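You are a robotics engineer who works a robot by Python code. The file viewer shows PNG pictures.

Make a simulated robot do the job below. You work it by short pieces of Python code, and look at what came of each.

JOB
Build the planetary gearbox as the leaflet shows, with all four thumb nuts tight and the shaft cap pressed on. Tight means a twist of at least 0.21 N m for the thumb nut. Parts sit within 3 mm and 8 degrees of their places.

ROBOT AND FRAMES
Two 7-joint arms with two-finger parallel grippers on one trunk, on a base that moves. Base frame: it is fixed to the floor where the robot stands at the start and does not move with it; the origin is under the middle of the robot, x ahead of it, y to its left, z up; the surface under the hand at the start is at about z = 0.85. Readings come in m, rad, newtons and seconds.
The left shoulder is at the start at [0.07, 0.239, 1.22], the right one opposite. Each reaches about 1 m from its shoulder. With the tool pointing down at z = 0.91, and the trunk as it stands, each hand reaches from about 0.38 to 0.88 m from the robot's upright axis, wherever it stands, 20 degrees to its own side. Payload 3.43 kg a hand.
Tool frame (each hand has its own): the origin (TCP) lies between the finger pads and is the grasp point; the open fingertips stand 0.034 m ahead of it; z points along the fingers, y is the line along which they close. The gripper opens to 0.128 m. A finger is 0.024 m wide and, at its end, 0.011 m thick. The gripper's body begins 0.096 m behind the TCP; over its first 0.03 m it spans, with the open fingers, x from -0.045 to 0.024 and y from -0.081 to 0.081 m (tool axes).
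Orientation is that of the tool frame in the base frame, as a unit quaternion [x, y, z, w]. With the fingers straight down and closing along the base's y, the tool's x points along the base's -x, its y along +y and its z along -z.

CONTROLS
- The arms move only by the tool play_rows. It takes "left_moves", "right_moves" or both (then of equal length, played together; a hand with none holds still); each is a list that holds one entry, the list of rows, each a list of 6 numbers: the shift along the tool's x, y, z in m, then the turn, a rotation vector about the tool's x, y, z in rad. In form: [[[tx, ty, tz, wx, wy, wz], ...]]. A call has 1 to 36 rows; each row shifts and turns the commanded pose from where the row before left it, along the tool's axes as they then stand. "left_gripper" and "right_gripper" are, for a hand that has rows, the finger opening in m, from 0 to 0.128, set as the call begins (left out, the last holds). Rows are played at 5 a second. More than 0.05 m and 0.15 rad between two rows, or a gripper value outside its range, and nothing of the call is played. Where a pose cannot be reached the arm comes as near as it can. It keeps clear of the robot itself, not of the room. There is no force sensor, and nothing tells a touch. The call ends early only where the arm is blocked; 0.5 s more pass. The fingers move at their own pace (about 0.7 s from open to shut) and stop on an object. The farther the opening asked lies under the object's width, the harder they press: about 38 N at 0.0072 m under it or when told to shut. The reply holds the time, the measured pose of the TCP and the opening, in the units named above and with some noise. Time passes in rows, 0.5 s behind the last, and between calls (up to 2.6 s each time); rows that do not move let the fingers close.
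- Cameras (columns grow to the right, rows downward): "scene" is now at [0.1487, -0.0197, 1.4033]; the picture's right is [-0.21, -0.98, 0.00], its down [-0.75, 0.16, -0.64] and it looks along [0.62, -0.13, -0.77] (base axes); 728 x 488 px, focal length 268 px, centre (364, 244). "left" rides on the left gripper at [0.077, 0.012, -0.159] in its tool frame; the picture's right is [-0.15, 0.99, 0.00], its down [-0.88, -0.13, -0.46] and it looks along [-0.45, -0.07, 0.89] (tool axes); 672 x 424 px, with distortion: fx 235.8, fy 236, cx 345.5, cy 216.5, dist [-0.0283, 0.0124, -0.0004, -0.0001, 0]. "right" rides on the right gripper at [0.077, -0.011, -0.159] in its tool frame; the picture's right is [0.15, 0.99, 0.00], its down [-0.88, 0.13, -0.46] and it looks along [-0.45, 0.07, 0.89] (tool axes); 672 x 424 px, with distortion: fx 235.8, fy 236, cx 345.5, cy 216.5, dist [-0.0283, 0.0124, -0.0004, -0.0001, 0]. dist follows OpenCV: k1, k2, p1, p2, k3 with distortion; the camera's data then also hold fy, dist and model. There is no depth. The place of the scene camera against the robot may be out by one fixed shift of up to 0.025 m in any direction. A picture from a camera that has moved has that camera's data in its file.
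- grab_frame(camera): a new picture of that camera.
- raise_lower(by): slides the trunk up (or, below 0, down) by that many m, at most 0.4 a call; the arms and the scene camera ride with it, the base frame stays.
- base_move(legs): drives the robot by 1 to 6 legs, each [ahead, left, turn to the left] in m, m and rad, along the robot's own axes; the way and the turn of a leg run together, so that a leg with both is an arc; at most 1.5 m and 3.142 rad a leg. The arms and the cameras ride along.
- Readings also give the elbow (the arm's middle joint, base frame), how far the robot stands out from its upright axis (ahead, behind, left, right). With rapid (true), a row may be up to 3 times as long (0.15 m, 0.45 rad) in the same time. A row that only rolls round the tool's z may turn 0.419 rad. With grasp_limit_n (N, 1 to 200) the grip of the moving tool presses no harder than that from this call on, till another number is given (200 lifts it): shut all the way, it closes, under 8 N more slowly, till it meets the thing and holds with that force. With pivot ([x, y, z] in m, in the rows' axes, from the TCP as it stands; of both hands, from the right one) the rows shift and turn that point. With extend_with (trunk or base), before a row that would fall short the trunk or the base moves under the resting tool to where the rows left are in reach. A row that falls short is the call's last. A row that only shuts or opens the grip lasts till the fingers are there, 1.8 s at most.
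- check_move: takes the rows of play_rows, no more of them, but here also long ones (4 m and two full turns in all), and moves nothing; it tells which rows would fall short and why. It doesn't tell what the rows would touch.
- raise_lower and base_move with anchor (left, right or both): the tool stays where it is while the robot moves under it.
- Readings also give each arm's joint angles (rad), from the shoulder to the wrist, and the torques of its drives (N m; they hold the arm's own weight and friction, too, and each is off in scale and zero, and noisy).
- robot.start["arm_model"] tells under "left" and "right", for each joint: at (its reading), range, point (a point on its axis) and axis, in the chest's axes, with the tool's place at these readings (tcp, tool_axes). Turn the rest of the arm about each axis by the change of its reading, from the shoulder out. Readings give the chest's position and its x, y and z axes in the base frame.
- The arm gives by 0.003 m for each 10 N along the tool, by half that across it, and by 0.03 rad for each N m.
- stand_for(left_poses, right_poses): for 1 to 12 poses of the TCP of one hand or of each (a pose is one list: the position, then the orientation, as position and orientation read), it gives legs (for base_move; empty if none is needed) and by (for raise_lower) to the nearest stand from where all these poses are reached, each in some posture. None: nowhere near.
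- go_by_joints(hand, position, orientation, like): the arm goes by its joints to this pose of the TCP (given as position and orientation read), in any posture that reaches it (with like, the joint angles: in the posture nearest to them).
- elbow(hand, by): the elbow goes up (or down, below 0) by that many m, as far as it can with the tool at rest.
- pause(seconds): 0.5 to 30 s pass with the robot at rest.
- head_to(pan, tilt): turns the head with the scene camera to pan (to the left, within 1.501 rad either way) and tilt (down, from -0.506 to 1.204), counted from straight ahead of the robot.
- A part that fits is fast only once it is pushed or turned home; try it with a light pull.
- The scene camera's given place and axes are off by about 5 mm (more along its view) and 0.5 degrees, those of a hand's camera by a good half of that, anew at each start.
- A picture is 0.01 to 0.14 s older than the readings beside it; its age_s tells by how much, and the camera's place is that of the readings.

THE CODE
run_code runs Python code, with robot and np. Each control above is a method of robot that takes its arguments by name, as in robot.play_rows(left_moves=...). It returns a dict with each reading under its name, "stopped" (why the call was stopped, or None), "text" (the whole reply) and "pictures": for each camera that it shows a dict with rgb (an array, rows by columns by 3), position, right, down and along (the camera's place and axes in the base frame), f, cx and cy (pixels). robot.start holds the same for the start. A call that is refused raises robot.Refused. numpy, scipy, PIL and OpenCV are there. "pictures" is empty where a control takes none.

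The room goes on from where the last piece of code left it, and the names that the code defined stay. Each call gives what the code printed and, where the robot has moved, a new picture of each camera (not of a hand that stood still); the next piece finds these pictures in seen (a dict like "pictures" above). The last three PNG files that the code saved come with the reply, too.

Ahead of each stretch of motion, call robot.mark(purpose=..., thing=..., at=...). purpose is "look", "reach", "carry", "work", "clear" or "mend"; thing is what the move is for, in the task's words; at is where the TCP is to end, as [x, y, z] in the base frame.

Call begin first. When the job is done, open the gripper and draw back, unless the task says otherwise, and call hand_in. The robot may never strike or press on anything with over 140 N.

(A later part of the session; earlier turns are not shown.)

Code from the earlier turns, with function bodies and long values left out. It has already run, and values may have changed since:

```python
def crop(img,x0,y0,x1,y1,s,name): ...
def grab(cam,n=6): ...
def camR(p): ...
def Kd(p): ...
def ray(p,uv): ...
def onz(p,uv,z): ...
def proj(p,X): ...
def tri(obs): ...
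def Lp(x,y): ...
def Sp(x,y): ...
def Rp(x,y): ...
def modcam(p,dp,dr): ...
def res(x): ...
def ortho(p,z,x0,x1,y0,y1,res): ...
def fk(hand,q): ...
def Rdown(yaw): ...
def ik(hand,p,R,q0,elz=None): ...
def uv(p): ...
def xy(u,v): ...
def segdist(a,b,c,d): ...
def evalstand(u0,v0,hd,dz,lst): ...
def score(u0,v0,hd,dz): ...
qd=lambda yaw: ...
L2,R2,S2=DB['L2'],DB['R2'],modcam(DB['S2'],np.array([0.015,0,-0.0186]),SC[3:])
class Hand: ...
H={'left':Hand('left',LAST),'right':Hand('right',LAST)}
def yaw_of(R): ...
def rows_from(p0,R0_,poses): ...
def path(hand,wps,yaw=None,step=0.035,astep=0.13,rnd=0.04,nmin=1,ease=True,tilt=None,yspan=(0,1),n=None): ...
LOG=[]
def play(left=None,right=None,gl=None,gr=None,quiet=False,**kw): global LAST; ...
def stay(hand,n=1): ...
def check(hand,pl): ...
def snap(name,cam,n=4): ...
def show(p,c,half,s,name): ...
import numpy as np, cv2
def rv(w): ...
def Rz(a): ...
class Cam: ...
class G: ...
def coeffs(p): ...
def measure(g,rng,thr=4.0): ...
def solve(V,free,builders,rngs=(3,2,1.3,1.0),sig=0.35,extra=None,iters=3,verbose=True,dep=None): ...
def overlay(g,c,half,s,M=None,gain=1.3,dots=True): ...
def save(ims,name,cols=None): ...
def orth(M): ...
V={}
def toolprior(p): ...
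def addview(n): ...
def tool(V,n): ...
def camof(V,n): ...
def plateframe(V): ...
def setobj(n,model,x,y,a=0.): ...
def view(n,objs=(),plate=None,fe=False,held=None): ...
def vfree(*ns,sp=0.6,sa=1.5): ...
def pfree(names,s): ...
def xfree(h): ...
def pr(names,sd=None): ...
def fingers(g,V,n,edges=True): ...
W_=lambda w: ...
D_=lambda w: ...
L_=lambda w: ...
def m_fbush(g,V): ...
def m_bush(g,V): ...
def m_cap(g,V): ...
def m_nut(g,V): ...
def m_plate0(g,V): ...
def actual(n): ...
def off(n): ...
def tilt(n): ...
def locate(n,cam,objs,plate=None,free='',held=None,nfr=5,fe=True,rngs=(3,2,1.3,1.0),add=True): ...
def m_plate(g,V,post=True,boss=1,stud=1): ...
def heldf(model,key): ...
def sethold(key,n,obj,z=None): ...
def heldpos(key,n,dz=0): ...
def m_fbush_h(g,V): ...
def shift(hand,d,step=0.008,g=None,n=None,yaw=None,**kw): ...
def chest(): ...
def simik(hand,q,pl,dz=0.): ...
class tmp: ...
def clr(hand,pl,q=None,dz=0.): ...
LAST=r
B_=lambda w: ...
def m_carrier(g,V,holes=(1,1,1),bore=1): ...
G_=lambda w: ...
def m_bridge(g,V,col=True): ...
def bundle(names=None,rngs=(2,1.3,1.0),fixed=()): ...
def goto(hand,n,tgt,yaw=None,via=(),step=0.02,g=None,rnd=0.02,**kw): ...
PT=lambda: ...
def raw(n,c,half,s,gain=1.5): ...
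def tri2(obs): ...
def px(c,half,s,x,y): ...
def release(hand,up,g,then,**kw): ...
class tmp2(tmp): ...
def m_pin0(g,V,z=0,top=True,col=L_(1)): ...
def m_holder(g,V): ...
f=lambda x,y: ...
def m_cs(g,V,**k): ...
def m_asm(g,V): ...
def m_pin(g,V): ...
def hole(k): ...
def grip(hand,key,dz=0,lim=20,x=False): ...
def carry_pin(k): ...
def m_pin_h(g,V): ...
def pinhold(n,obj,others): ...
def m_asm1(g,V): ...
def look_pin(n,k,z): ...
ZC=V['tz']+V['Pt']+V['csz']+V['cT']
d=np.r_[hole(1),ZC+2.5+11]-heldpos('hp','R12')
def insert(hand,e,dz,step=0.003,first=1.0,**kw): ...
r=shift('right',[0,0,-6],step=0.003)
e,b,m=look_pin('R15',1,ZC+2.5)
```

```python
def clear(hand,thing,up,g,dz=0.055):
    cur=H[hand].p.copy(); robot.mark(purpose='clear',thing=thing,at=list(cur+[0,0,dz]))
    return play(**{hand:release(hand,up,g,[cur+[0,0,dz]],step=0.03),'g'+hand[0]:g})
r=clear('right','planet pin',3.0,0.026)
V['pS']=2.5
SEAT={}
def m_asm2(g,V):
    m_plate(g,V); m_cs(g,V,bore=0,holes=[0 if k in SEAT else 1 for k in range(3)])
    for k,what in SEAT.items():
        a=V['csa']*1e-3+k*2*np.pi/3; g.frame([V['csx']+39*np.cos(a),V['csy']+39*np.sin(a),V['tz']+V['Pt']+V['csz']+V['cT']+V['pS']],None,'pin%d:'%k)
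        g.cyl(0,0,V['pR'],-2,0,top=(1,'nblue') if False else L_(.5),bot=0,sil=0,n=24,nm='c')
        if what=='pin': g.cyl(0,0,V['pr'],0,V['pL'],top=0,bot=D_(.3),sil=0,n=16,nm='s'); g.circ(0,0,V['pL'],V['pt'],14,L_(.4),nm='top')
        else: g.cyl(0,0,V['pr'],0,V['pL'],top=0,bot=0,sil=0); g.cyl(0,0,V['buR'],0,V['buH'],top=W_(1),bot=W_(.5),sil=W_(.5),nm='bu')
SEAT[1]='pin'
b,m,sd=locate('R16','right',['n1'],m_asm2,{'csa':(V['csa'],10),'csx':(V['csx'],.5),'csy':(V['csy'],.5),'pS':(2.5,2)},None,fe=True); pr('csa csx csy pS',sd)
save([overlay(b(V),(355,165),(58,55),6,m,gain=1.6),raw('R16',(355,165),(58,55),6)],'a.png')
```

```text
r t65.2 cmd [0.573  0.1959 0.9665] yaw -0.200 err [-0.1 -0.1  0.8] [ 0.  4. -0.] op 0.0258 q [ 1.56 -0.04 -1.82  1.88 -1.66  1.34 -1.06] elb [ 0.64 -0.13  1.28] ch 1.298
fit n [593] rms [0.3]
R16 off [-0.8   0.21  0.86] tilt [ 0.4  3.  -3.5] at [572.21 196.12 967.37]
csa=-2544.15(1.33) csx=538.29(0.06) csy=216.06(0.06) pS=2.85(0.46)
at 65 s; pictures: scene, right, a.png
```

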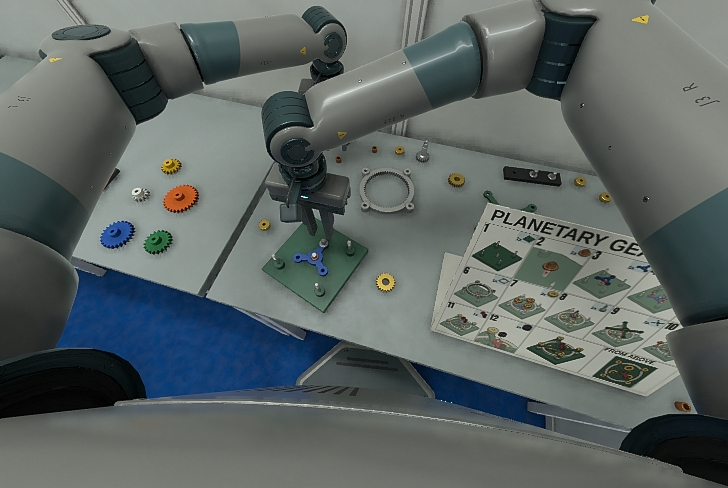

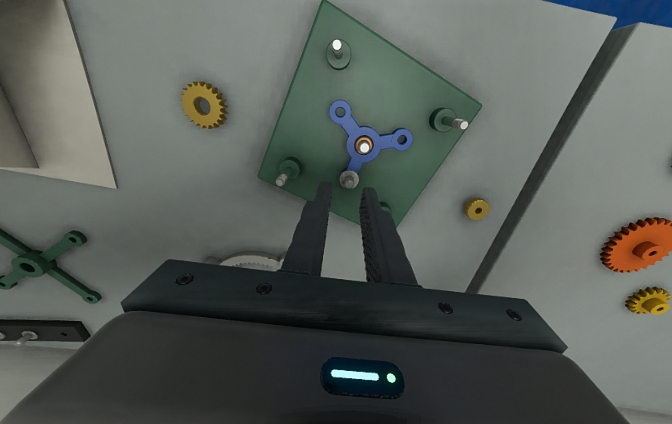

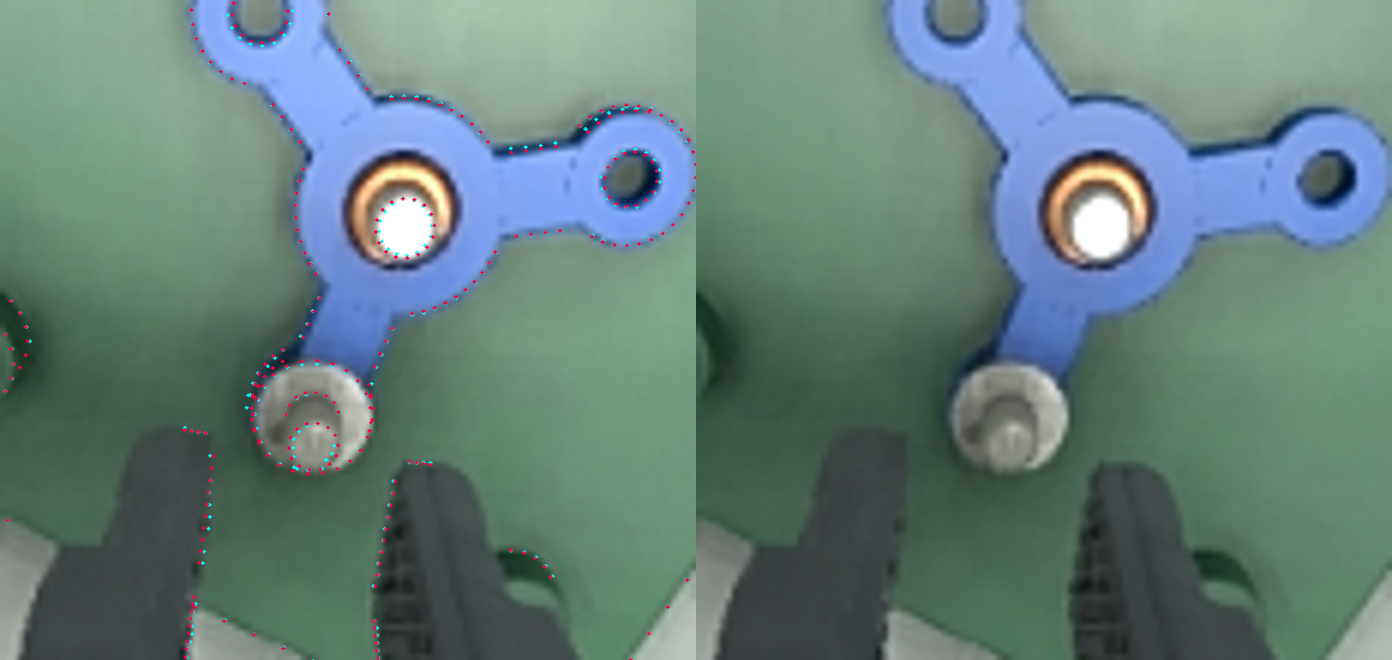

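```python
def reach_pin(obj,n,others):
    robot.mark(purpose='reach',thing='planet pin',at=[V[obj+'x']*1e-3,V[obj+'y']*1e-3,0.899])
    cur=H['right'].p.copy(); t=np.array([V[obj+'x']+1.3,V[obj+'y']-0.2])*1e-3
    pl=path('right',[cur+[0.003,-0.003,0.035],[0.67,0.02,1.01],[*t,0.99],[*t,0.925]],yaw=-0.2,step=0.045,rnd=0.055)
    with tmp2('right',pl[-1]): pl+=path('right',[[*t,0.8975]],step=0.01,ease=False)
    clr('right',pl); r=play(right=pl,gr=0.026)
    b,m,sd=locate(n,'right',[obj]+others+['br','n3','n4'],None,pfree([o+a for o in [obj]+others for a in 'xy'],1),fe=False)
    sethold('hp',n,obj,V['tz']+V['pZ']); pr([o+a for o in [obj]+others for a in 'xy'])
    save([overlay(b(V),(330,200),(70,45),7,m,gain=1.6)],'a.png')
reach_pin('pB','R17',['pA'])
```

```text
right rows 23 arm clr 0.149 hand clr 0.102 q [ 1.46  0.77 -1.86  1.2  -1.51  1.2  -2.56] elb [ 0.52 -0.44  1.25] margin [1.32 0.38 0.71 0.57 1.24 0.65 0.44]
r t71.2 cmd [ 0.8237 -0.3561  0.8975] yaw -0.200 err [-1.5  0.8  1.2] [ 0.  0. -0.] op 0.0258 q [ 1.47  0.78 -1.86  1.24 -1.52  1.2  -2.53] elb [ 0.52 -0.45  1.26] ch 1.297
fit n [257] rms [0.31]
R17 off [-1.45  0.52  1.04] tilt [ 0.4 -1.  -1.6] at [ 822.24 -355.59  898.54]
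hp [-0.3057  0.1776 35.4707]
pBx=822.61 pBy=-355.46 pAx=816.40 pAy=-405.17
at 71 s; pictures: scene, right, a.png
```

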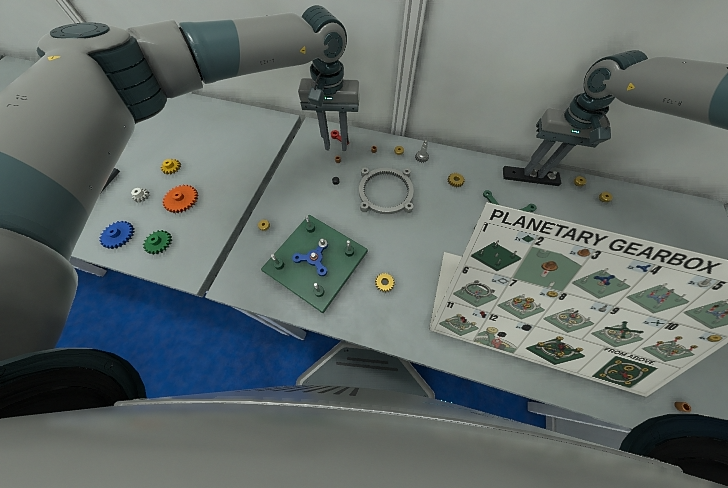

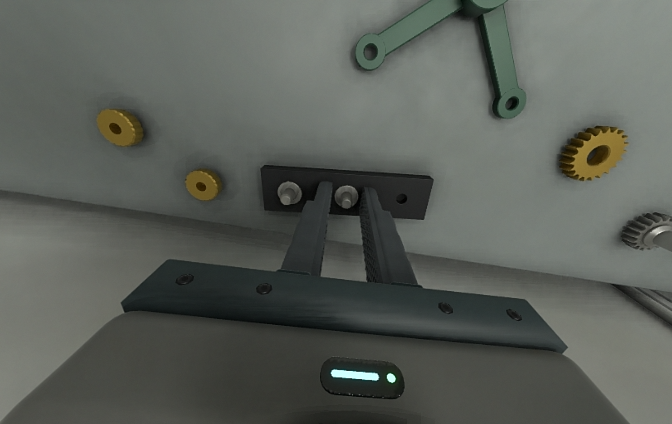

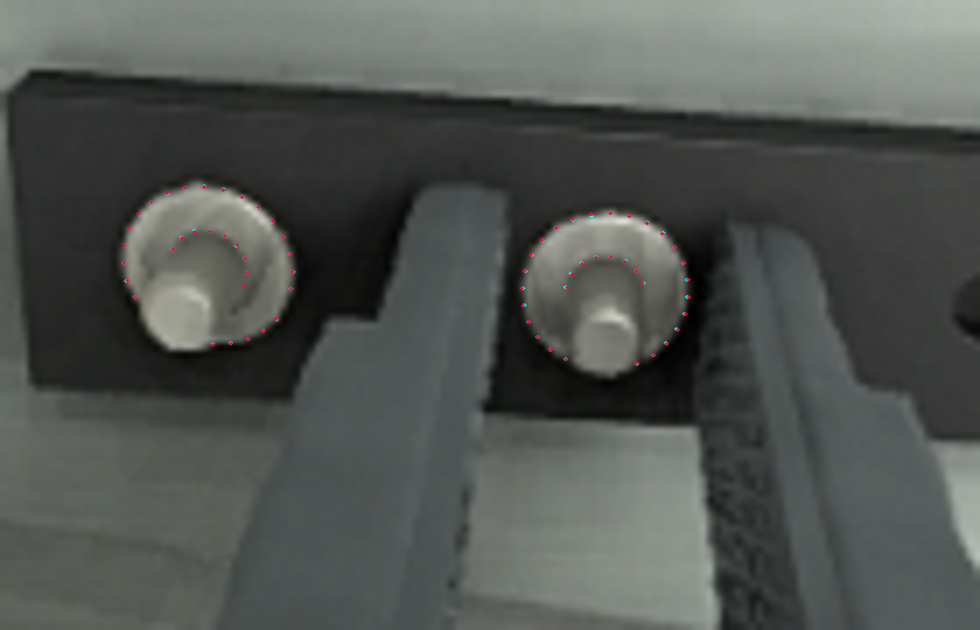

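```python
def grip0(hand,lim=20): return play(**{hand:stay(hand),'g'+hand[0]:0.0},grasp_limit_n=lim)
def carry_pin(k):
    robot.mark(purpose='carry',thing='planet pin',at=[*(hole(k)*1e-3),0.917])
    cur=H['right'].p.copy(); t=hole(k)*1e-3+[0.0006,-0.0007]
    pl=path('right',[cur+[0,0,0.015]],n=3,ease=False)
    with tmp2('right',pl[-1]): pl+=path('right',[cur+[0,0,0.10],[0.66,0.03,1.01],[*t,0.995],[*t,0.940]],step=0.045,rnd=0.05)
    with tmp2('right',pl[-1]): pl+=path('right',[[*t,0.9275]],n=2,ease=False)
    clr('right',pl); return play(right=pl)
def look_pin(n,k,z,extra={}):
    b,m,sd=locate(n,'right',['n1'],m_asm2,{'csa':(V['csa'],30),'csx':(V['csx'],.3),'csy':(V['csy'],.3),**extra},None,fe=False)
    e=np.r_[hole(k),z]-heldpos('hp',n); print('err',e,'csa %.1f'%V['csa'],'cs %.2f %.2f'%(V['csx']-V['Px'],V['csy']-V['Py'])); return e,b,m
V['pS']=3.0
r=grip0('right'); snap('R18','right',4); addview('R18'); pinhold('R18','pB',['pA'])
if 0.006<r['right_opening']<0.012:
    r=carry_pin(2)
    e,b,m=look_pin('R19',2,ZC+3)
    save([raw('R19',(345,195),(35,30),10,2.2),overlay(b(V),(320,180),(70,60),5,m,gain=1.6)],'a.png')
```

```text
r t71.8 cmd [ 0.8237 -0.3561  0.8975] yaw -0.200 err [-1.2  0.9  1. ] [ 2.  2. -0.] op 0.0196 q [ 1.47  0.78 -1.86  1.24 -1.52  1.21 -2.53] elb [ 0.52 -0.45  1.26] ch 1.297
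fit n [225] rms [0.33]
hp [-0.2717 -0.2208 35.5446]
fit n [38] rms [0.18]
hpx=-0.47(0.07) hpy=0.00 hpz=35.54
at 72 s; pictures: scene, right
```

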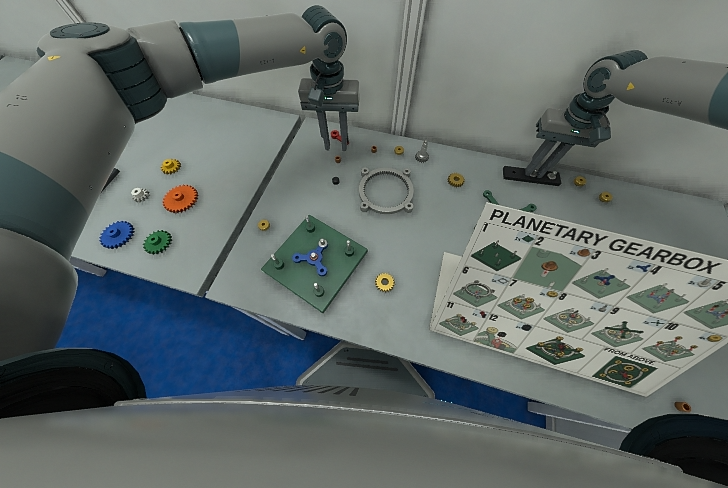

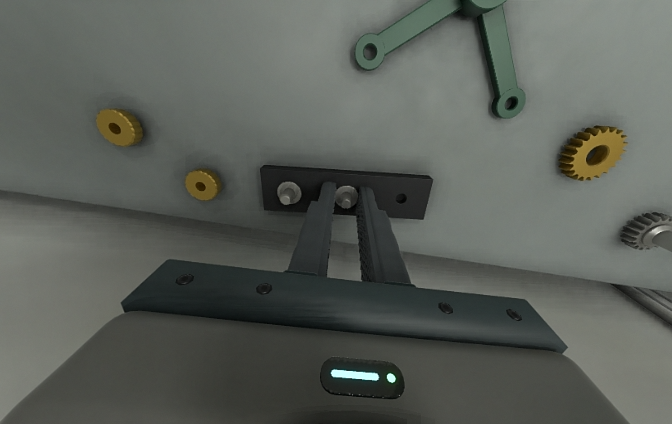

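```python
robot.mark(purpose='mend',thing='planet pin',at=[0.8224,-0.3555,0.901])
pl=stay('right',1)+path('right',[H['right'].p+[0,0,0.003]],n=1)
r=play(right=pl,gr=0.025)
r=grip0('right'); snap('R18','right',4); addview('R18'); pinhold('R18','pB',['pA'])
if 0.006<r['right_opening']<0.012:
    r=carry_pin(2)
    e,b,m=look_pin('R19',2,ZC+3)
    save([raw('R19',(345,195),(35,30),10,2.2),overlay(b(V),(320,180),(70,60),5,m,gain=1.6)],'a.png')
```

```text
r t73.1 cmd [ 0.8237 -0.3561  0.9005] yaw -0.200 err [1.1 2.5 1.1] [ 4.  4. -0.] op 0.0246 q [ 1.47  0.78 -1.86  1.24 -1.52  1.21 -2.54] elb [ 0.51 -0.45  1.26] ch 1.297
r t74.2 cmd [ 0.8237 -0.3561  0.9005] yaw -0.200 err [1.2 2.3 1.2] [ 2. -0. -2.] op 0.0089 q [ 1.47  0.79 -1.85  1.25 -1.52  1.21 -2.53] elb [ 0.51 -0.45  1.26] ch 1.297
fit n [225] rms [0.35]
hp [ 0.6507 -0.065  39.0935]
fit n [9] rms [0.12]
hpx=-0.02(0.11) hpy=0.00 hpz=39.09
right rows 28 arm clr 0.152 hand clr 0.100 q [ 1.49 -0.2  -1.87  1.77 -1.71  1.31 -0.99] elb [ 0.63 -0.06  1.25] margin [1.32 0.2  0.69 0.55 1.15 0.64 0.46]
r t80.9 cmd [0.536  0.2543 0.9275] yaw -0.200 err [-0.1  2.4  0.7] [ 0.  2. -2.] op 0.0088 q [ 1.49 -0.2  -1.87  1.78 -1.72  1.31 -0.98] elb [ 0.63 -0.06  1.26] ch 1.302
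fit n [422] rms [0.28]
R19 off [-0.41  1.89  1.55] tilt [ 1.2  2.9 -2.7] at [535.6  256.14 929.05]
err [-0.2969 -1.1919 -8.389 ] csa -2538.7 cs -0.72 0.28
at 81 s; pictures: scene, right, a.png
```

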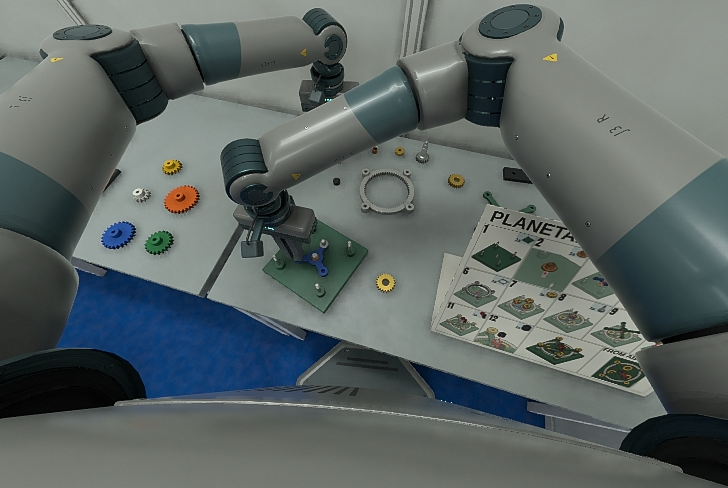

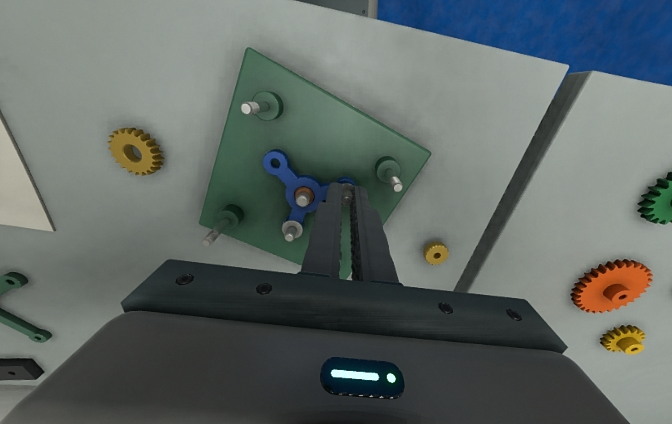

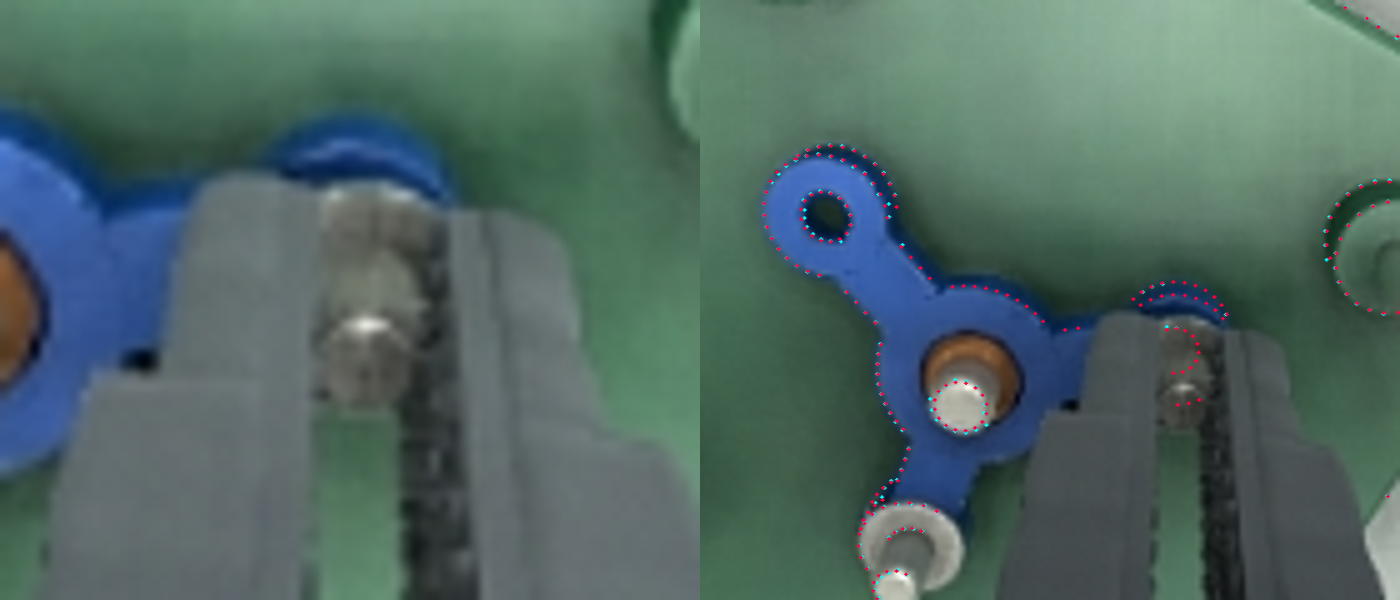

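```python
robot.mark(purpose='work',thing='planet pin into the carrier',at=[*(hole(2)*1e-3),0.92])
r=shift('right',[e[0],e[1]-0.2,0],n=1)
e,b,m=look_pin('R20',2,ZC+3)
if np.hypot(*e[:2])<0.6:
    r=insert('right',e,-e[2]+1.0,first=1.5)
    e,b,m=look_pin('R21',2,ZC+3); print(r['right_joint torques'],LOG[-2][8])
    save([raw('R21',(345,195),(35,30),10,2.2),overlay(b(V),(320,180),(70,60),5,m,gain=1.6)],'a.png')
```

```text
r t81.4 cmd [0.5357 0.2529 0.9275] yaw -0.200 err [-0.5  1.8  3. ] [ 2.  2. -2.] op 0.0088 q [ 1.49 -0.2  -1.87  1.79 -1.72  1.31 -0.97] elb [ 0.62 -0.06  1.26] ch 1.302
fit n [423] rms [0.28]
R20 off [-0.62  1.08  1.8 ] tilt [ 1.7  3.  -3.1] at [535.09 253.94 929.3 ]
err [ 0.199   1.0813 -8.6439] csa -2538.2 cs -0.72 0.37
at 81 s; pictures: scene
```

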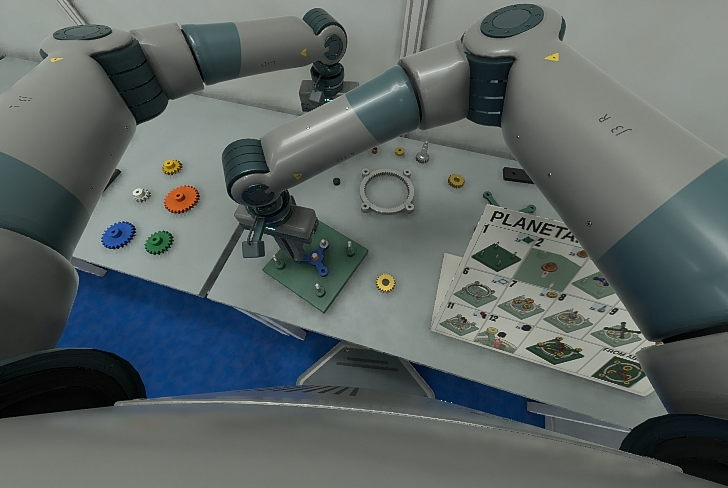

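```python
r=insert('right',[0.15,0.7],7,first=0.5)
e,b,m=look_pin('R21',2,ZC+3); print(r['right_joint torques'],LOG[-2][8])
if e[2]>-3.2:
    r=shift('right',[0,0,e[2]-2.0],step=0.003)
    e,b,m=look_pin('R22',2,ZC+3); print(r['right_joint torques'])
save([overlay(b(V),(320,180),(70,60),5,m,gain=1.6)],'a.png')
```

```text
r t82.6 cmd [0.5359 0.2536 0.9205] yaw -0.200 err [1.  1.7 1.1] [ 0.  2. -2.] op 0.0088 q [ 1.48 -0.2  -1.88  1.78 -1.73  1.3  -0.98] elb [ 0.62 -0.05  1.25] ch 1.302
fit n [419] rms [0.34]
R21 off [-0.43  0.88  2.44] tilt [ 1.   2.4 -2.3] at [535.43 254.45 922.94]
err [-0.5199  0.2878 -2.2882] csa -2525.4 cs -0.58 0.09
[21.76, -0.88, 11.7, 0.57, 0.02, -0.01, -0.33] [22.55, 0.46, 12.06, 0.78, 0.08, 0.22, -0.4]
r t83.3 cmd [0.5359 0.2536 0.9162] yaw -0.200 err [0.4 1.2 3.6] [ 0.  2. -2.] op 0.0088 q [ 1.48 -0.2  -1.89  1.78 -1.73  1.3  -0.98] elb [ 0.62 -0.06  1.25] ch 1.302
fit n [432] rms [0.29]
R22 off [-0.36  0.84  3.5 ] tilt [ 1.1  3.2 -2.5] at [535.51 254.4  919.71]
err [-0.8251  0.3841  0.9453] csa -2521.8 cs -0.70 0.17
[22.12, -0.68, 12.14, 0.51, -0.02, 0.03, -0.32]
at 83 s; pictures: scene, right, a.png
```

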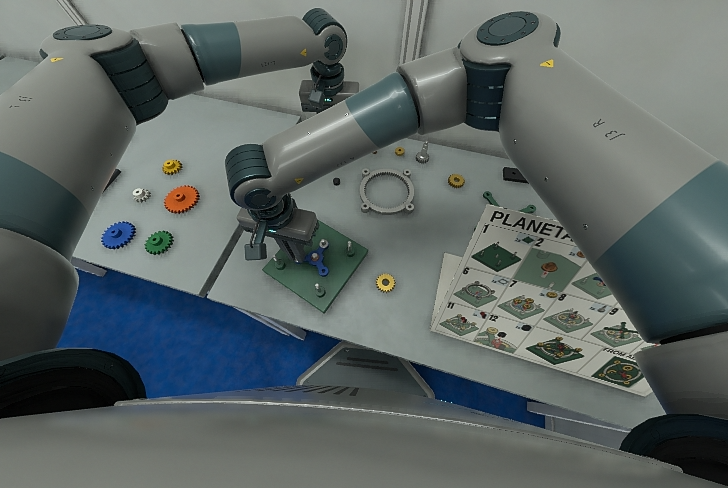

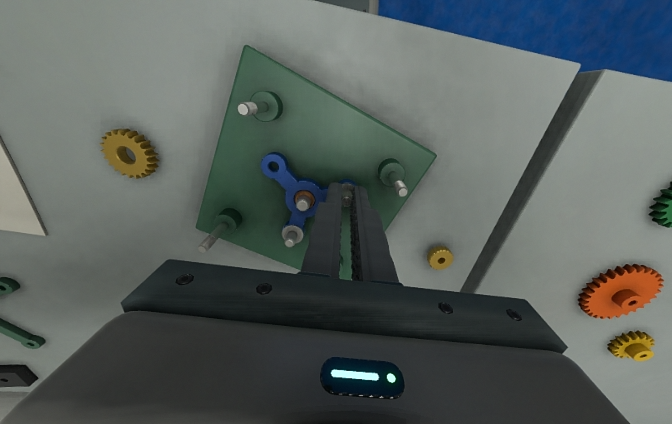

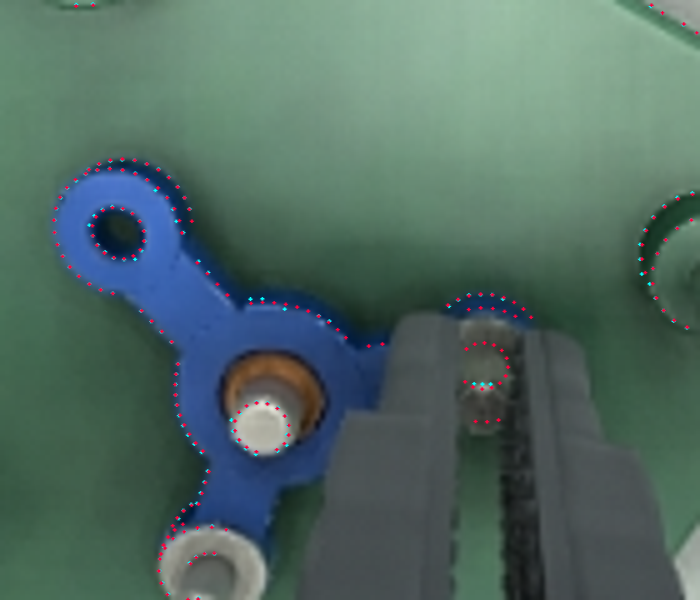

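```python
r=clear('right','planet pin',2.0,0.024)
SEAT[2]='pin'
b,m,sd=locate('R23','right',['n1'],m_asm2,{'csa':(V['csa'],60),'csx':(V['csx'],.5),'csy':(V['csy'],.5),'pS':(3,2)},None,fe=True,rngs=(4,3,2,1.3,1)); pr('csa csx csy pS',sd); V['pS']=3.
save([overlay(b(V),(320,175),(58,55),6,m,gain=1.6),raw('R23',(320,175),(58,55),6)],'b.png')
def reach_pin(obj,n,others):
    robot.mark(purpose='reach',thing='planet pin',at=[V[obj+'x']*1e-3,V[obj+'y']*1e-3,0.901])
    cur=H['right'].p.copy(); t=np.array([V[obj+'x']+1.3,V[obj+'y']-0.4])*1e-3
    pl=path('right',[cur+[0.003,-0.003,0.035],[0.67,0.02,1.01],[*t,0.99],[*t,0.925]],yaw=-0.2,step=0.045,rnd=0.055)
    with tmp2('right',pl[-1]): pl+=path('right',[[*t,0.8998]],step=0.01,ease=False)
    clr('right',pl); r=play(right=pl,gr=0.026)
    b,m,sd=locate(n,'right',[obj]+others+['br','n3','n4'],None,pfree([o+a for o in [obj]+others for a in 'xy'],1.5),fe=False)
    sethold('hp',n,obj,V['tz']+V['pZ']); pr([o+a for o in [obj]+others for a in 'xy'])
    save([overlay(b(V),(330,200),(70,45),7,m,gain=1.6)],'a.png')
reach_pin('pA','R24',[])
```

```text
r t85.3 cmd [0.5359 0.2536 0.9712] yaw -0.200 err [-0.4  1.   0.8] [ 0.  4. -2.] op 0.0236 q [ 1.56 -0.19 -1.81  1.82 -1.64  1.34 -0.97] elb [ 0.63 -0.06  1.29] ch 1.303
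fit n [576] rms [0.35]
R23 off [-0.1   1.58  1.64] tilt [ 0.4  3.  -3. ] at [535.77 255.14 972.85]
csa=-2526.78(2.19) csx=538.37(0.09) csy=215.95(0.08) pS=2.83(0.52)
right rows 26 arm clr 0.153 hand clr 0.099 q [ 1.46  0.82 -1.87  1.15 -1.48  1.19 -2.67] elb [ 0.51 -0.46  1.26] margin [1.32 0.23 0.69 0.56 1.25 0.65 0.33]
r t91.5 cmd [ 0.8177 -0.4056  0.8998] yaw -0.200 err [-0.2 -2.   0.5] [-2.  2. -2.] op 0.0261 q [ 1.46  0.83 -1.85  1.18 -1.5   1.21 -2.65] elb [ 0.5  -0.46  1.26] ch 1.300
fit n [241] rms [0.35]
R24 off [-0.59 -1.83  1.29] tilt [-0.9  1.8 -1.7] at [ 817.11 -407.4   901.09]
hp [ 0.9497  2.0572 38.0132]
pAx=816.53 pAy=-405.22
at 92 s; pictures: scene, right, b.png, a.png
```

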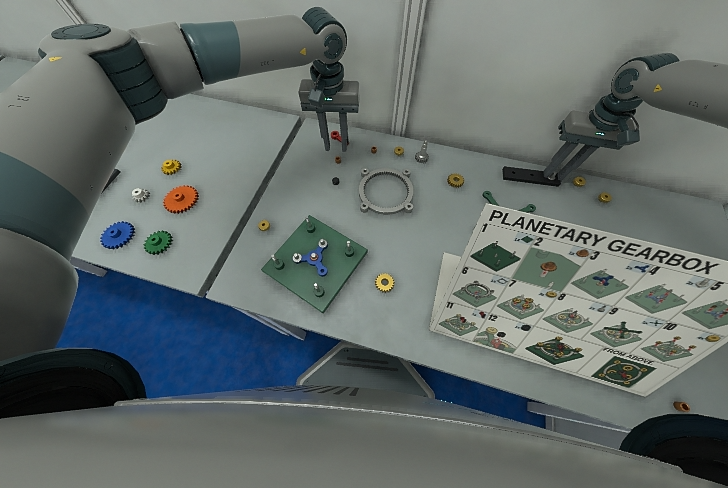

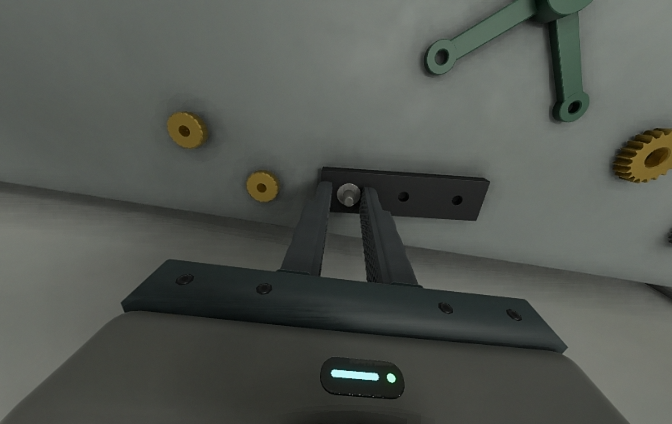

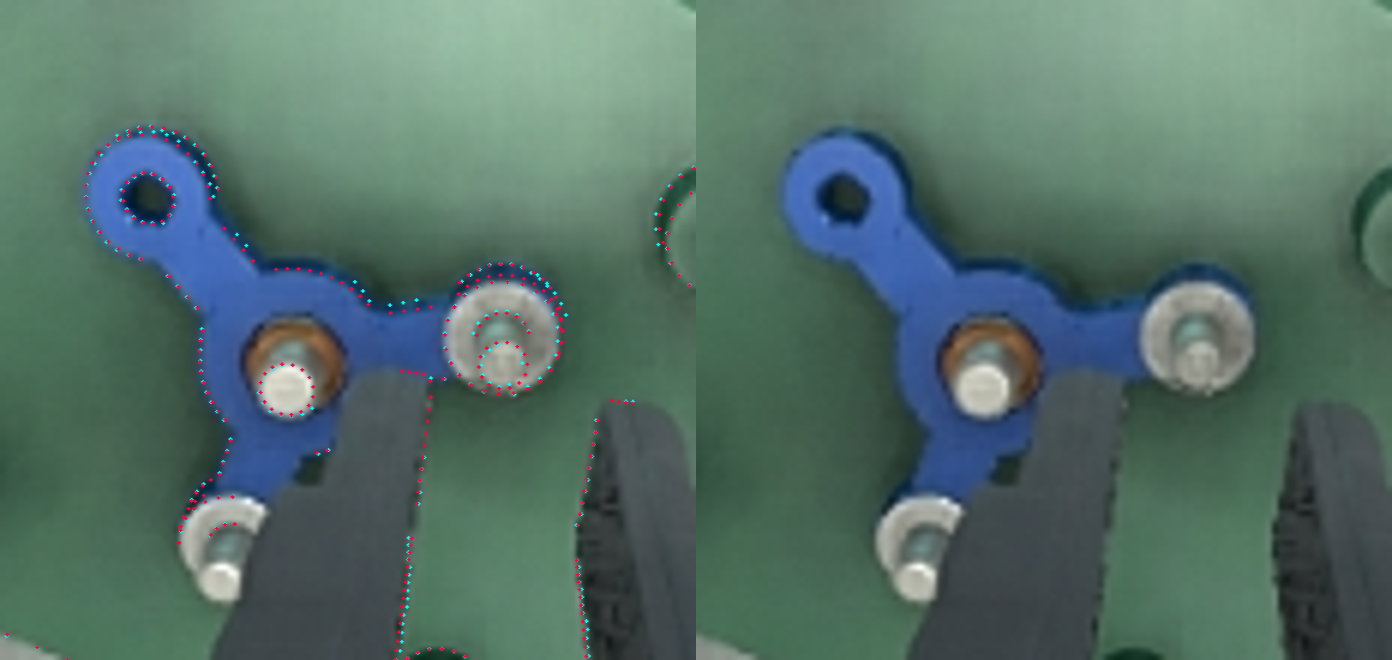

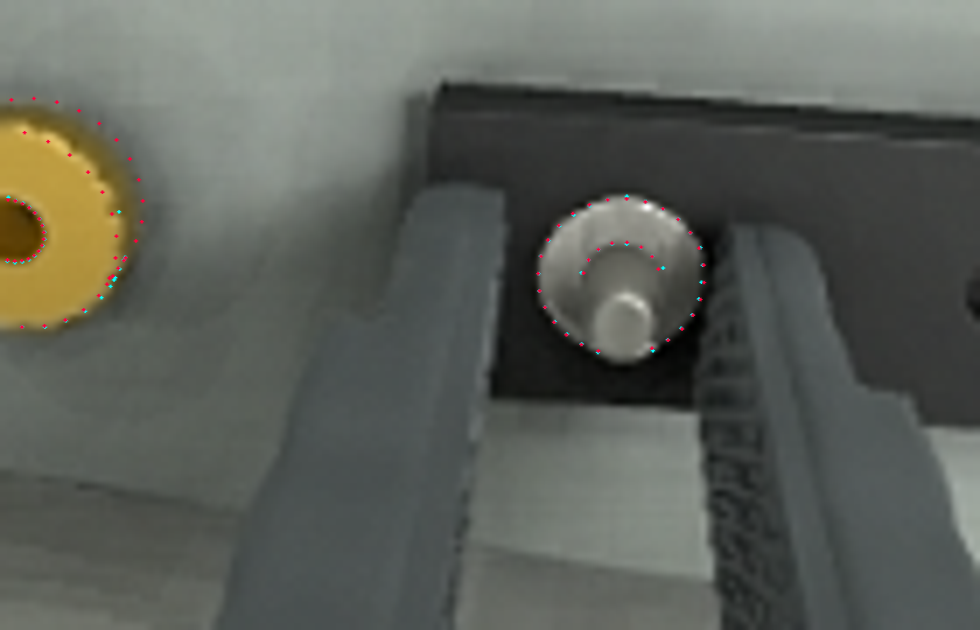

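```python
V['hpy']=0.9
r=grip('right','hp'); snap('R25','right',4); addview('R25')
def pinhold(n,obj,others):
    b=view(n,others+['br','n3','n4'],None,False); solve(V,vfree(n,sp=.8,sa=1.8),[b]); sethold('hp',n,obj,V['tz']+V['pZ']); x0=V['hpx']
    V['hpy']=0.; b=view(n,[],None,False,heldf(m_pin_h,'hp')); sd,M=solve(V,pfree('hpx',.7),[b],rngs=(1.5,1)); pr('hpx hpy hpz',sd); V['hpx']+=0.55
pinhold('R25','pA',[])
def carry_pin(k):
    robot.mark(purpose='carry',thing='planet pin',at=[*(hole(k)*1e-3),0.92])
    cur=H['right'].p.copy(); t=(hole(k)-(H['right'].R@[V['hpx'],0,0])[:2])*1e-3+[0.0007,-0.001]; z=(ZC+3+11.5+V['hpz']-2)*1e-3
    pl=path('right',[cur+[0,0,0.015]],n=3,ease=False)
    with tmp2('right',pl[-1]): pl+=path('right',[cur+[0,0,0.10],[0.66,0.03,1.01],[*t,0.995],[*t,z+0.012]],step=0.045,rnd=0.05)
    with tmp2('right',pl[-1]): pl+=path('right',[[*t,z]],n=2,ease=False)
    clr('right',pl); return play(right=pl)
if 0.006<r['right_opening']<0.012:
    r=carry_pin(0)
    e,b,m=look_pin('R26',0,ZC+3)
    save([raw('R26',(345,195),(35,30),10,2.2),overlay(b(V),(365,210),(70,60),5,m,gain=1.6)],'a.png')
```

```text
r t93.3 cmd [ 0.8179 -0.4047  0.8998] yaw -0.200 err [ 0.4 -0.1  3.1] [ 2.  4. -2.] op 0.0088 q [ 1.46  0.83 -1.85  1.17 -1.5   1.21 -2.66] elb [ 0.5  -0.47  1.26] ch 1.300
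fit n [207] rms [0.36]
hp [ 0.4238 -0.0093 39.008 ]
fit n [9] rms [0.09]
hpx=-0.21(0.11) hpy=0.00 hpz=39.01
right rows 28 arm clr 0.145 hand clr 0.095 q [ 1.49 -0.08 -1.89  1.99 -1.78  1.32 -0.88] elb [ 0.63 -0.11  1.26] margin [1.32 0.32 0.68 0.47 1.08 0.64 0.34]
r t99.9 cmd [0.5075 0.1924 0.9301] yaw -0.200 err [-0.7  1.   1.1] [ 0.  4. -2.] op 0.0088 q [ 1.51 -0.09 -1.89  2.01 -1.77  1.31 -0.86] elb [ 0.63 -0.1   1.26] ch 1.298
fit n [329] rms [0.38]
R26 off [-1.03  1.39  2.3 ] tilt [-0.1  5.3 -1.1] at [506.5  193.78 932.37]
err [ -0.7004   0.2558 -11.7994] csa -2549.9 cs -1.39 0.01
at 100 s; pictures: scene, right, a.png
```

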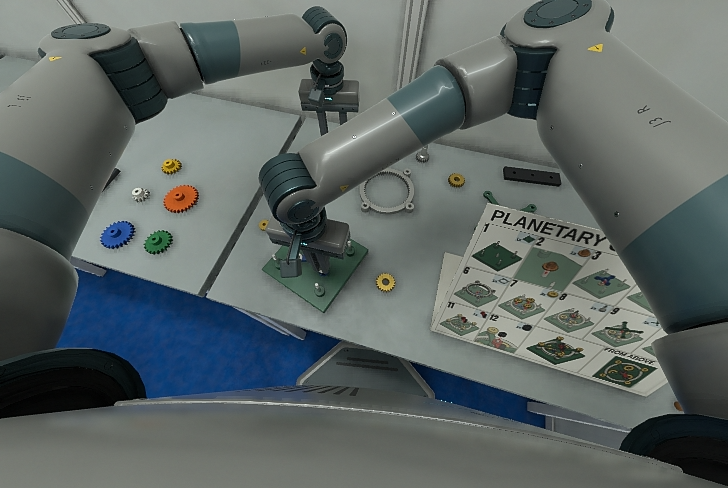

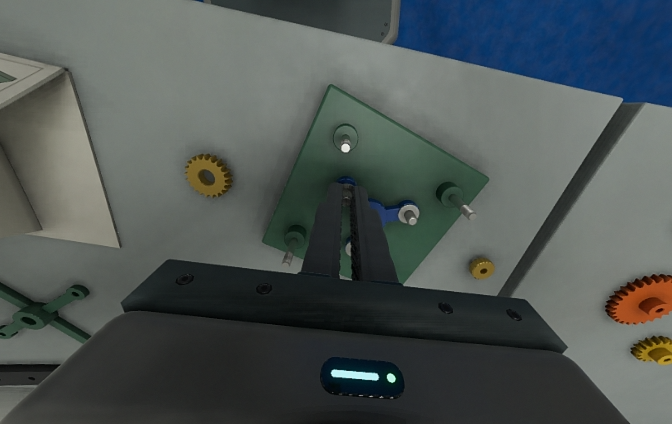

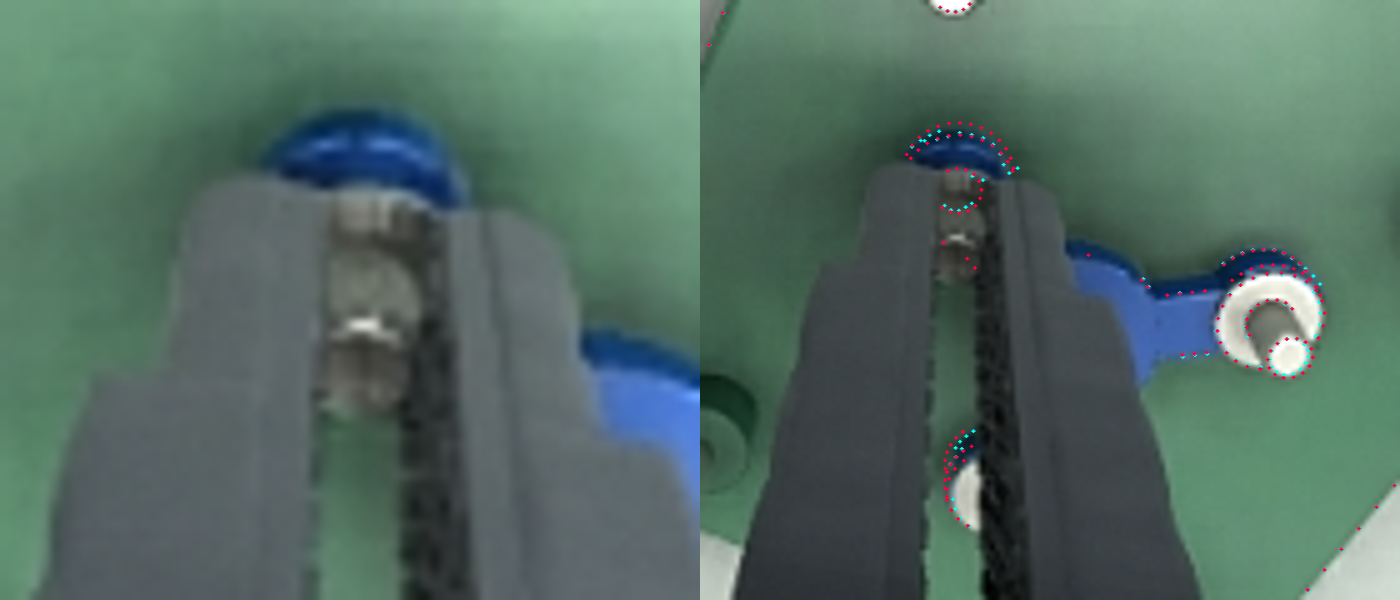

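```python
def occ_pin(g,V): g.cyl(0,0,V['pR']+1,-3,0,top=0,bot=0,sil=0); g.cyl(0,0,V['pr']+1.5,-11,V['pL']+1,top=0,bot=0,sil=0)
V.update(csa=-2526.8,csx=538.37,csy=215.95)
b=view('R26',['n1'],m_asm2,False,heldf(occ_pin,'hp'))
sd,M=solve(V,{**vfree('R26',sp=.8,sa=1.8),'csa':(V['csa'],10),'csx':(V['csx'],.2),'csy':(V['csy'],.2)},[b],rngs=(1.2,1.0,1.0)); pr('csa csx csy',sd)
e=np.r_[hole(0),ZC+3]-heldpos('hp','R26'); print(e,off('R26')*1e3,tilt('R26'))
save([overlay(b(V),(365,200),(70,50),8,M[0],gain=1.8)],'a.png')
def look_pin(n,k,z,extra={}):
    b,m,sd=locate(n,'right',['n1'],m_asm2,{'csa':(V['csa'],30),'csx':(V['csx'],.2),'csy':(V['csy'],.2),**extra},heldf(occ_pin,'hp'),fe=False,rngs=(2,1.5,1.2,1))
    e=np.r_[hole(k),z]-heldpos('hp',n); print('err',e,'csa %.1f'%V['csa'],'cs %.2f %.2f'%(V['csx']-V['Px'],V['csy']-V['Py'])); return e,b,m
```

```text
fit n [318] rms [0.32]
csa=-2526.35(3.03) csx=538.38(0.11) csy=215.93(0.11)
[  0.5745  -0.4144 -11.7551] [-1.049   1.3832  2.2528] [ 0.0831  5.2944 -1.132 ]
at 100 s; pictures: a.png
```

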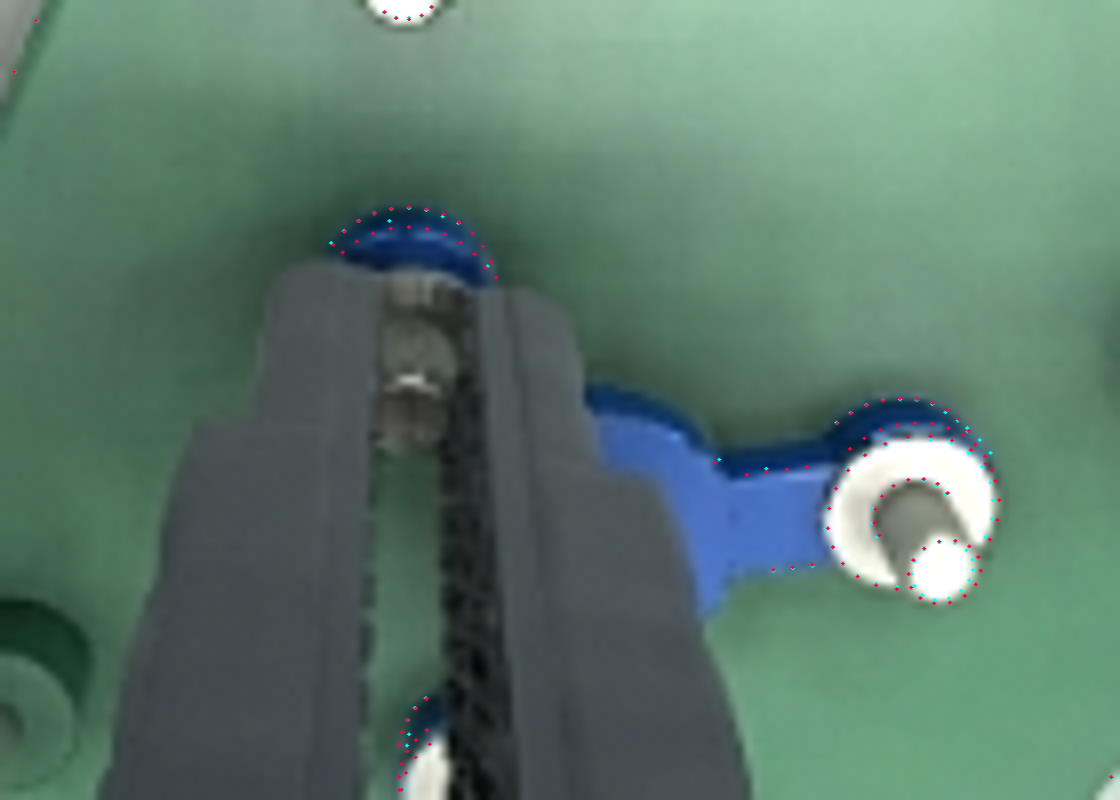

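```python
robot.mark(purpose='work',thing='planet pin into the carrier',at=[*(hole(0)*1e-3),0.92])
r=insert('right',[0.4,-0.15],9.5,first=1.0)
e,b,m=look_pin('R27',0,ZC+3); print(r['right_joint torques'],LOG[-2][8])
if e[2]>-3.2:
    r=shift('right',[0,0,e[2]-2.0],step=0.003)
    e,b,m=look_pin('R28',0,ZC+3); print(r['right_joint torques'])
save([overlay(b(V),(365,200),(70,50),6,m,gain=1.8)],'a.png')
```

```text
r t101.2 cmd [0.5079 0.1922 0.9206] yaw -0.200 err [-0.3 -0.8  1.6] [ 0.  4. -2.] op 0.0088 q [ 1.49 -0.09 -1.91  2.   -1.79  1.3  -0.86] elb [ 0.63 -0.1   1.25] ch 1.298
fit n [313] rms [0.3]
R27 off [-0.51  0.5   1.91] tilt [-0.3  5.2 -1.4] at [507.43 192.74 922.48]
err [ 0.257  -0.3435 -1.908 ] csa -2500.4 cs -0.62 -0.06
[21.59, -0.92, 11.82, 0.77, 0.0, 0.06, -0.41] [20.94, 0.43, 11.31, 1.8, 0.05, 0.18, -0.4]
r t102.0 cmd [0.5079 0.1922 0.9167] yaw -0.200 err [-0.5  0.6  3.3] [ 0.  4. -2.] op 0.0088 q [ 1.49 -0.09 -1.92  2.   -1.79  1.3  -0.86] elb [ 0.63 -0.11  1.25] ch 1.298
fit n [307] rms [0.29]
R28 off [-0.6   0.42  2.71] tilt [ 0.3  4.4 -1.8] at [507.34 192.65 919.37]
err [ 0.2847 -0.2895  1.1991] csa -2503.7 cs -0.57 -0.18
[21.05, -0.85, 10.33, 2.01, 0.23, 0.05, -0.25]
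at 102 s; pictures: scene, right, a.png
```

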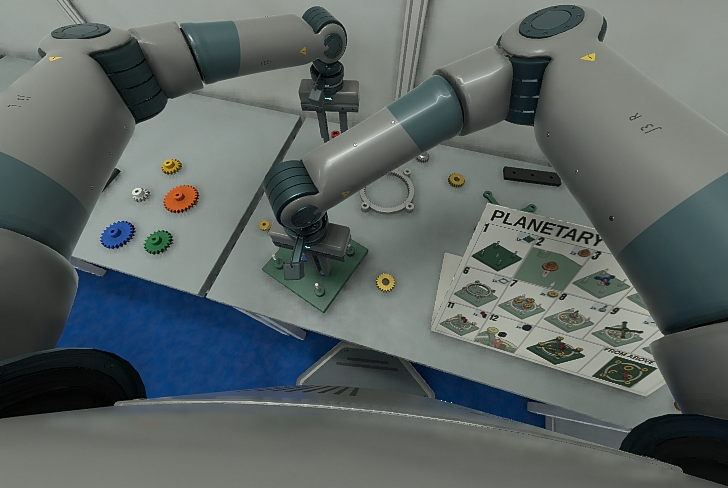

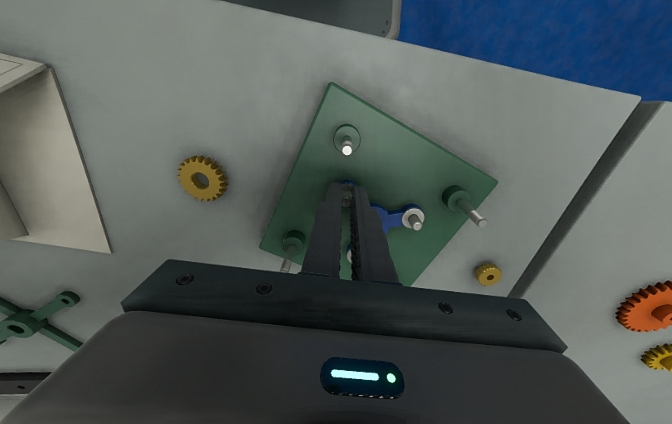

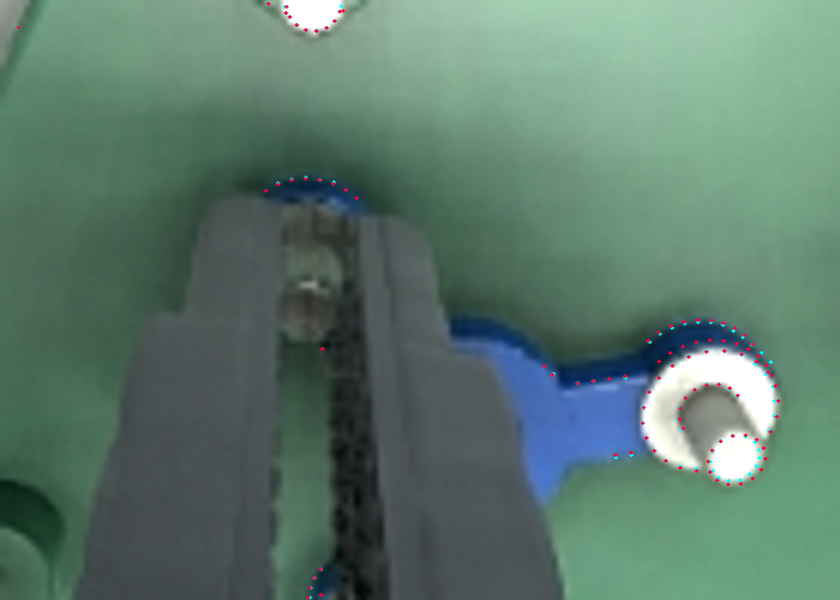

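```python
CS0=V['Pa']*1e-3-np.pi/2-2*np.pi/3
d=39*(np.array([np.cos(CS0),np.sin(CS0)])-np.array([np.cos(V['csa']*1e-3),np.sin(V['csa']*1e-3)])); print(d)
r=shift('right',[d[0]*0.9,d[1]*0.85,1.5],n=3)
r=clear('right','planet pin',1.0,0.024)
SEAT[0]='pin'; V['csa']=CS0*1e3
b,m,sd=locate('R29','right',['n1'],m_asm2,{'csa':(V['csa'],60),'csx':(V['csx'],.5),'csy':(V['csy'],.5),'pS':(3,2)},None,fe=False,rngs=(4,3,2,1.3,1)); pr('csa csx csy pS',sd); V['pS']=3.; print(CS0)
save([overlay(b(V),(360,195),(58,55),6,m,gain=1.6),raw('R29',(360,195),(58,55),6)],'b.png')
print(onz(S2,(682,405),0.862))
for yw in (-1.1,):
    pl=path('right',[H['right'].p+[0.01,-0.01,0.04],[0.66,0.0,1.03],[0.69,-0.3,1.04],[0.57,-0.58,1.04],[0.36,-0.60,1.03],[0.272,-0.517,1.0],[0.272,-0.517,0.93]],yaw=yw,step=0.045,rnd=0.09,yspan=(0.5,0.95)); clr('right',pl)
    o=simik('right',LAST['right_joint angles'],pl); print(min(uv(W[3])[1] for _,W in o),min(uv(W[5])[1] for _,W in o))
    pl=path('right',[[0.56,0.15,1.10],[0.60,-0.02,1.19],[0.56,-0.35,1.19],[0.36,-0.54,1.18],[0.272,-0.517,1.08],[0.272,-0.517,0.93]],yaw=yw,step=0.045,rnd=0.09,yspan=(0.3,0.85)); clr('right',pl)
    o=simik('right',LAST['right_joint angles'],pl); print(min(uv(W[3])[1] for _,W in o),min(uv(W[5])[1] for _,W in o))
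```

```text
[-2.7242  4.2175]
r t102.9 cmd [0.5055 0.1958 0.9182] yaw -0.200 err [ 0.4 -0.   0.1] [ 0.  4. -2.] op 0.0088 q [ 1.49 -0.09 -1.91  2.   -1.79  1.3  -0.86] elb [ 0.63 -0.1   1.25] ch 1.298
r t104.9 cmd [0.5055 0.1958 0.9732] yaw -0.200 err [ 0.5 -0.3  2.3] [-2.  4. -2.] op 0.0235 q [ 1.57 -0.08 -1.82  2.04 -1.69  1.35 -0.86] elb [ 0.63 -0.11  1.29] ch 1.298
fit n [416] rms [0.38]
R29 off [ 1.1  -0.21  2.16] tilt [-1.   4.9 -1.3] at [506.58 195.61 975.32]
csa=-2588.57(2.21) csx=537.00(0.13) csy=215.85(0.09) pS=5.44(0.35)
-2.6325061134957193
[ 0.2754 -0.5086  0.862 ]
right rows 36 arm clr 0.172 hand clr 0.058 q [ 1.82  2.3  -2.06  2.26 -1.89  1.45 -2.07] elb [-0.06 -0.48  1.22] margin [1.14 0.26 0.5  0.22 0.97 0.4  0.6 ]
-0.5252860208337756 -0.48262136359575175
right rows 35 arm clr 0.172 hand clr 0.038 q [ 2.03  2.38 -2.09  2.26 -1.94  1.64 -2.14] elb [-0.06 -0.45  1.15] margin [ 0.93  0.18  0.48  0.19  0.92 -0.03  0.86]
-0.5250531671663762 -0.43849165308002247
at 105 s; pictures: scene, right, b.png
```

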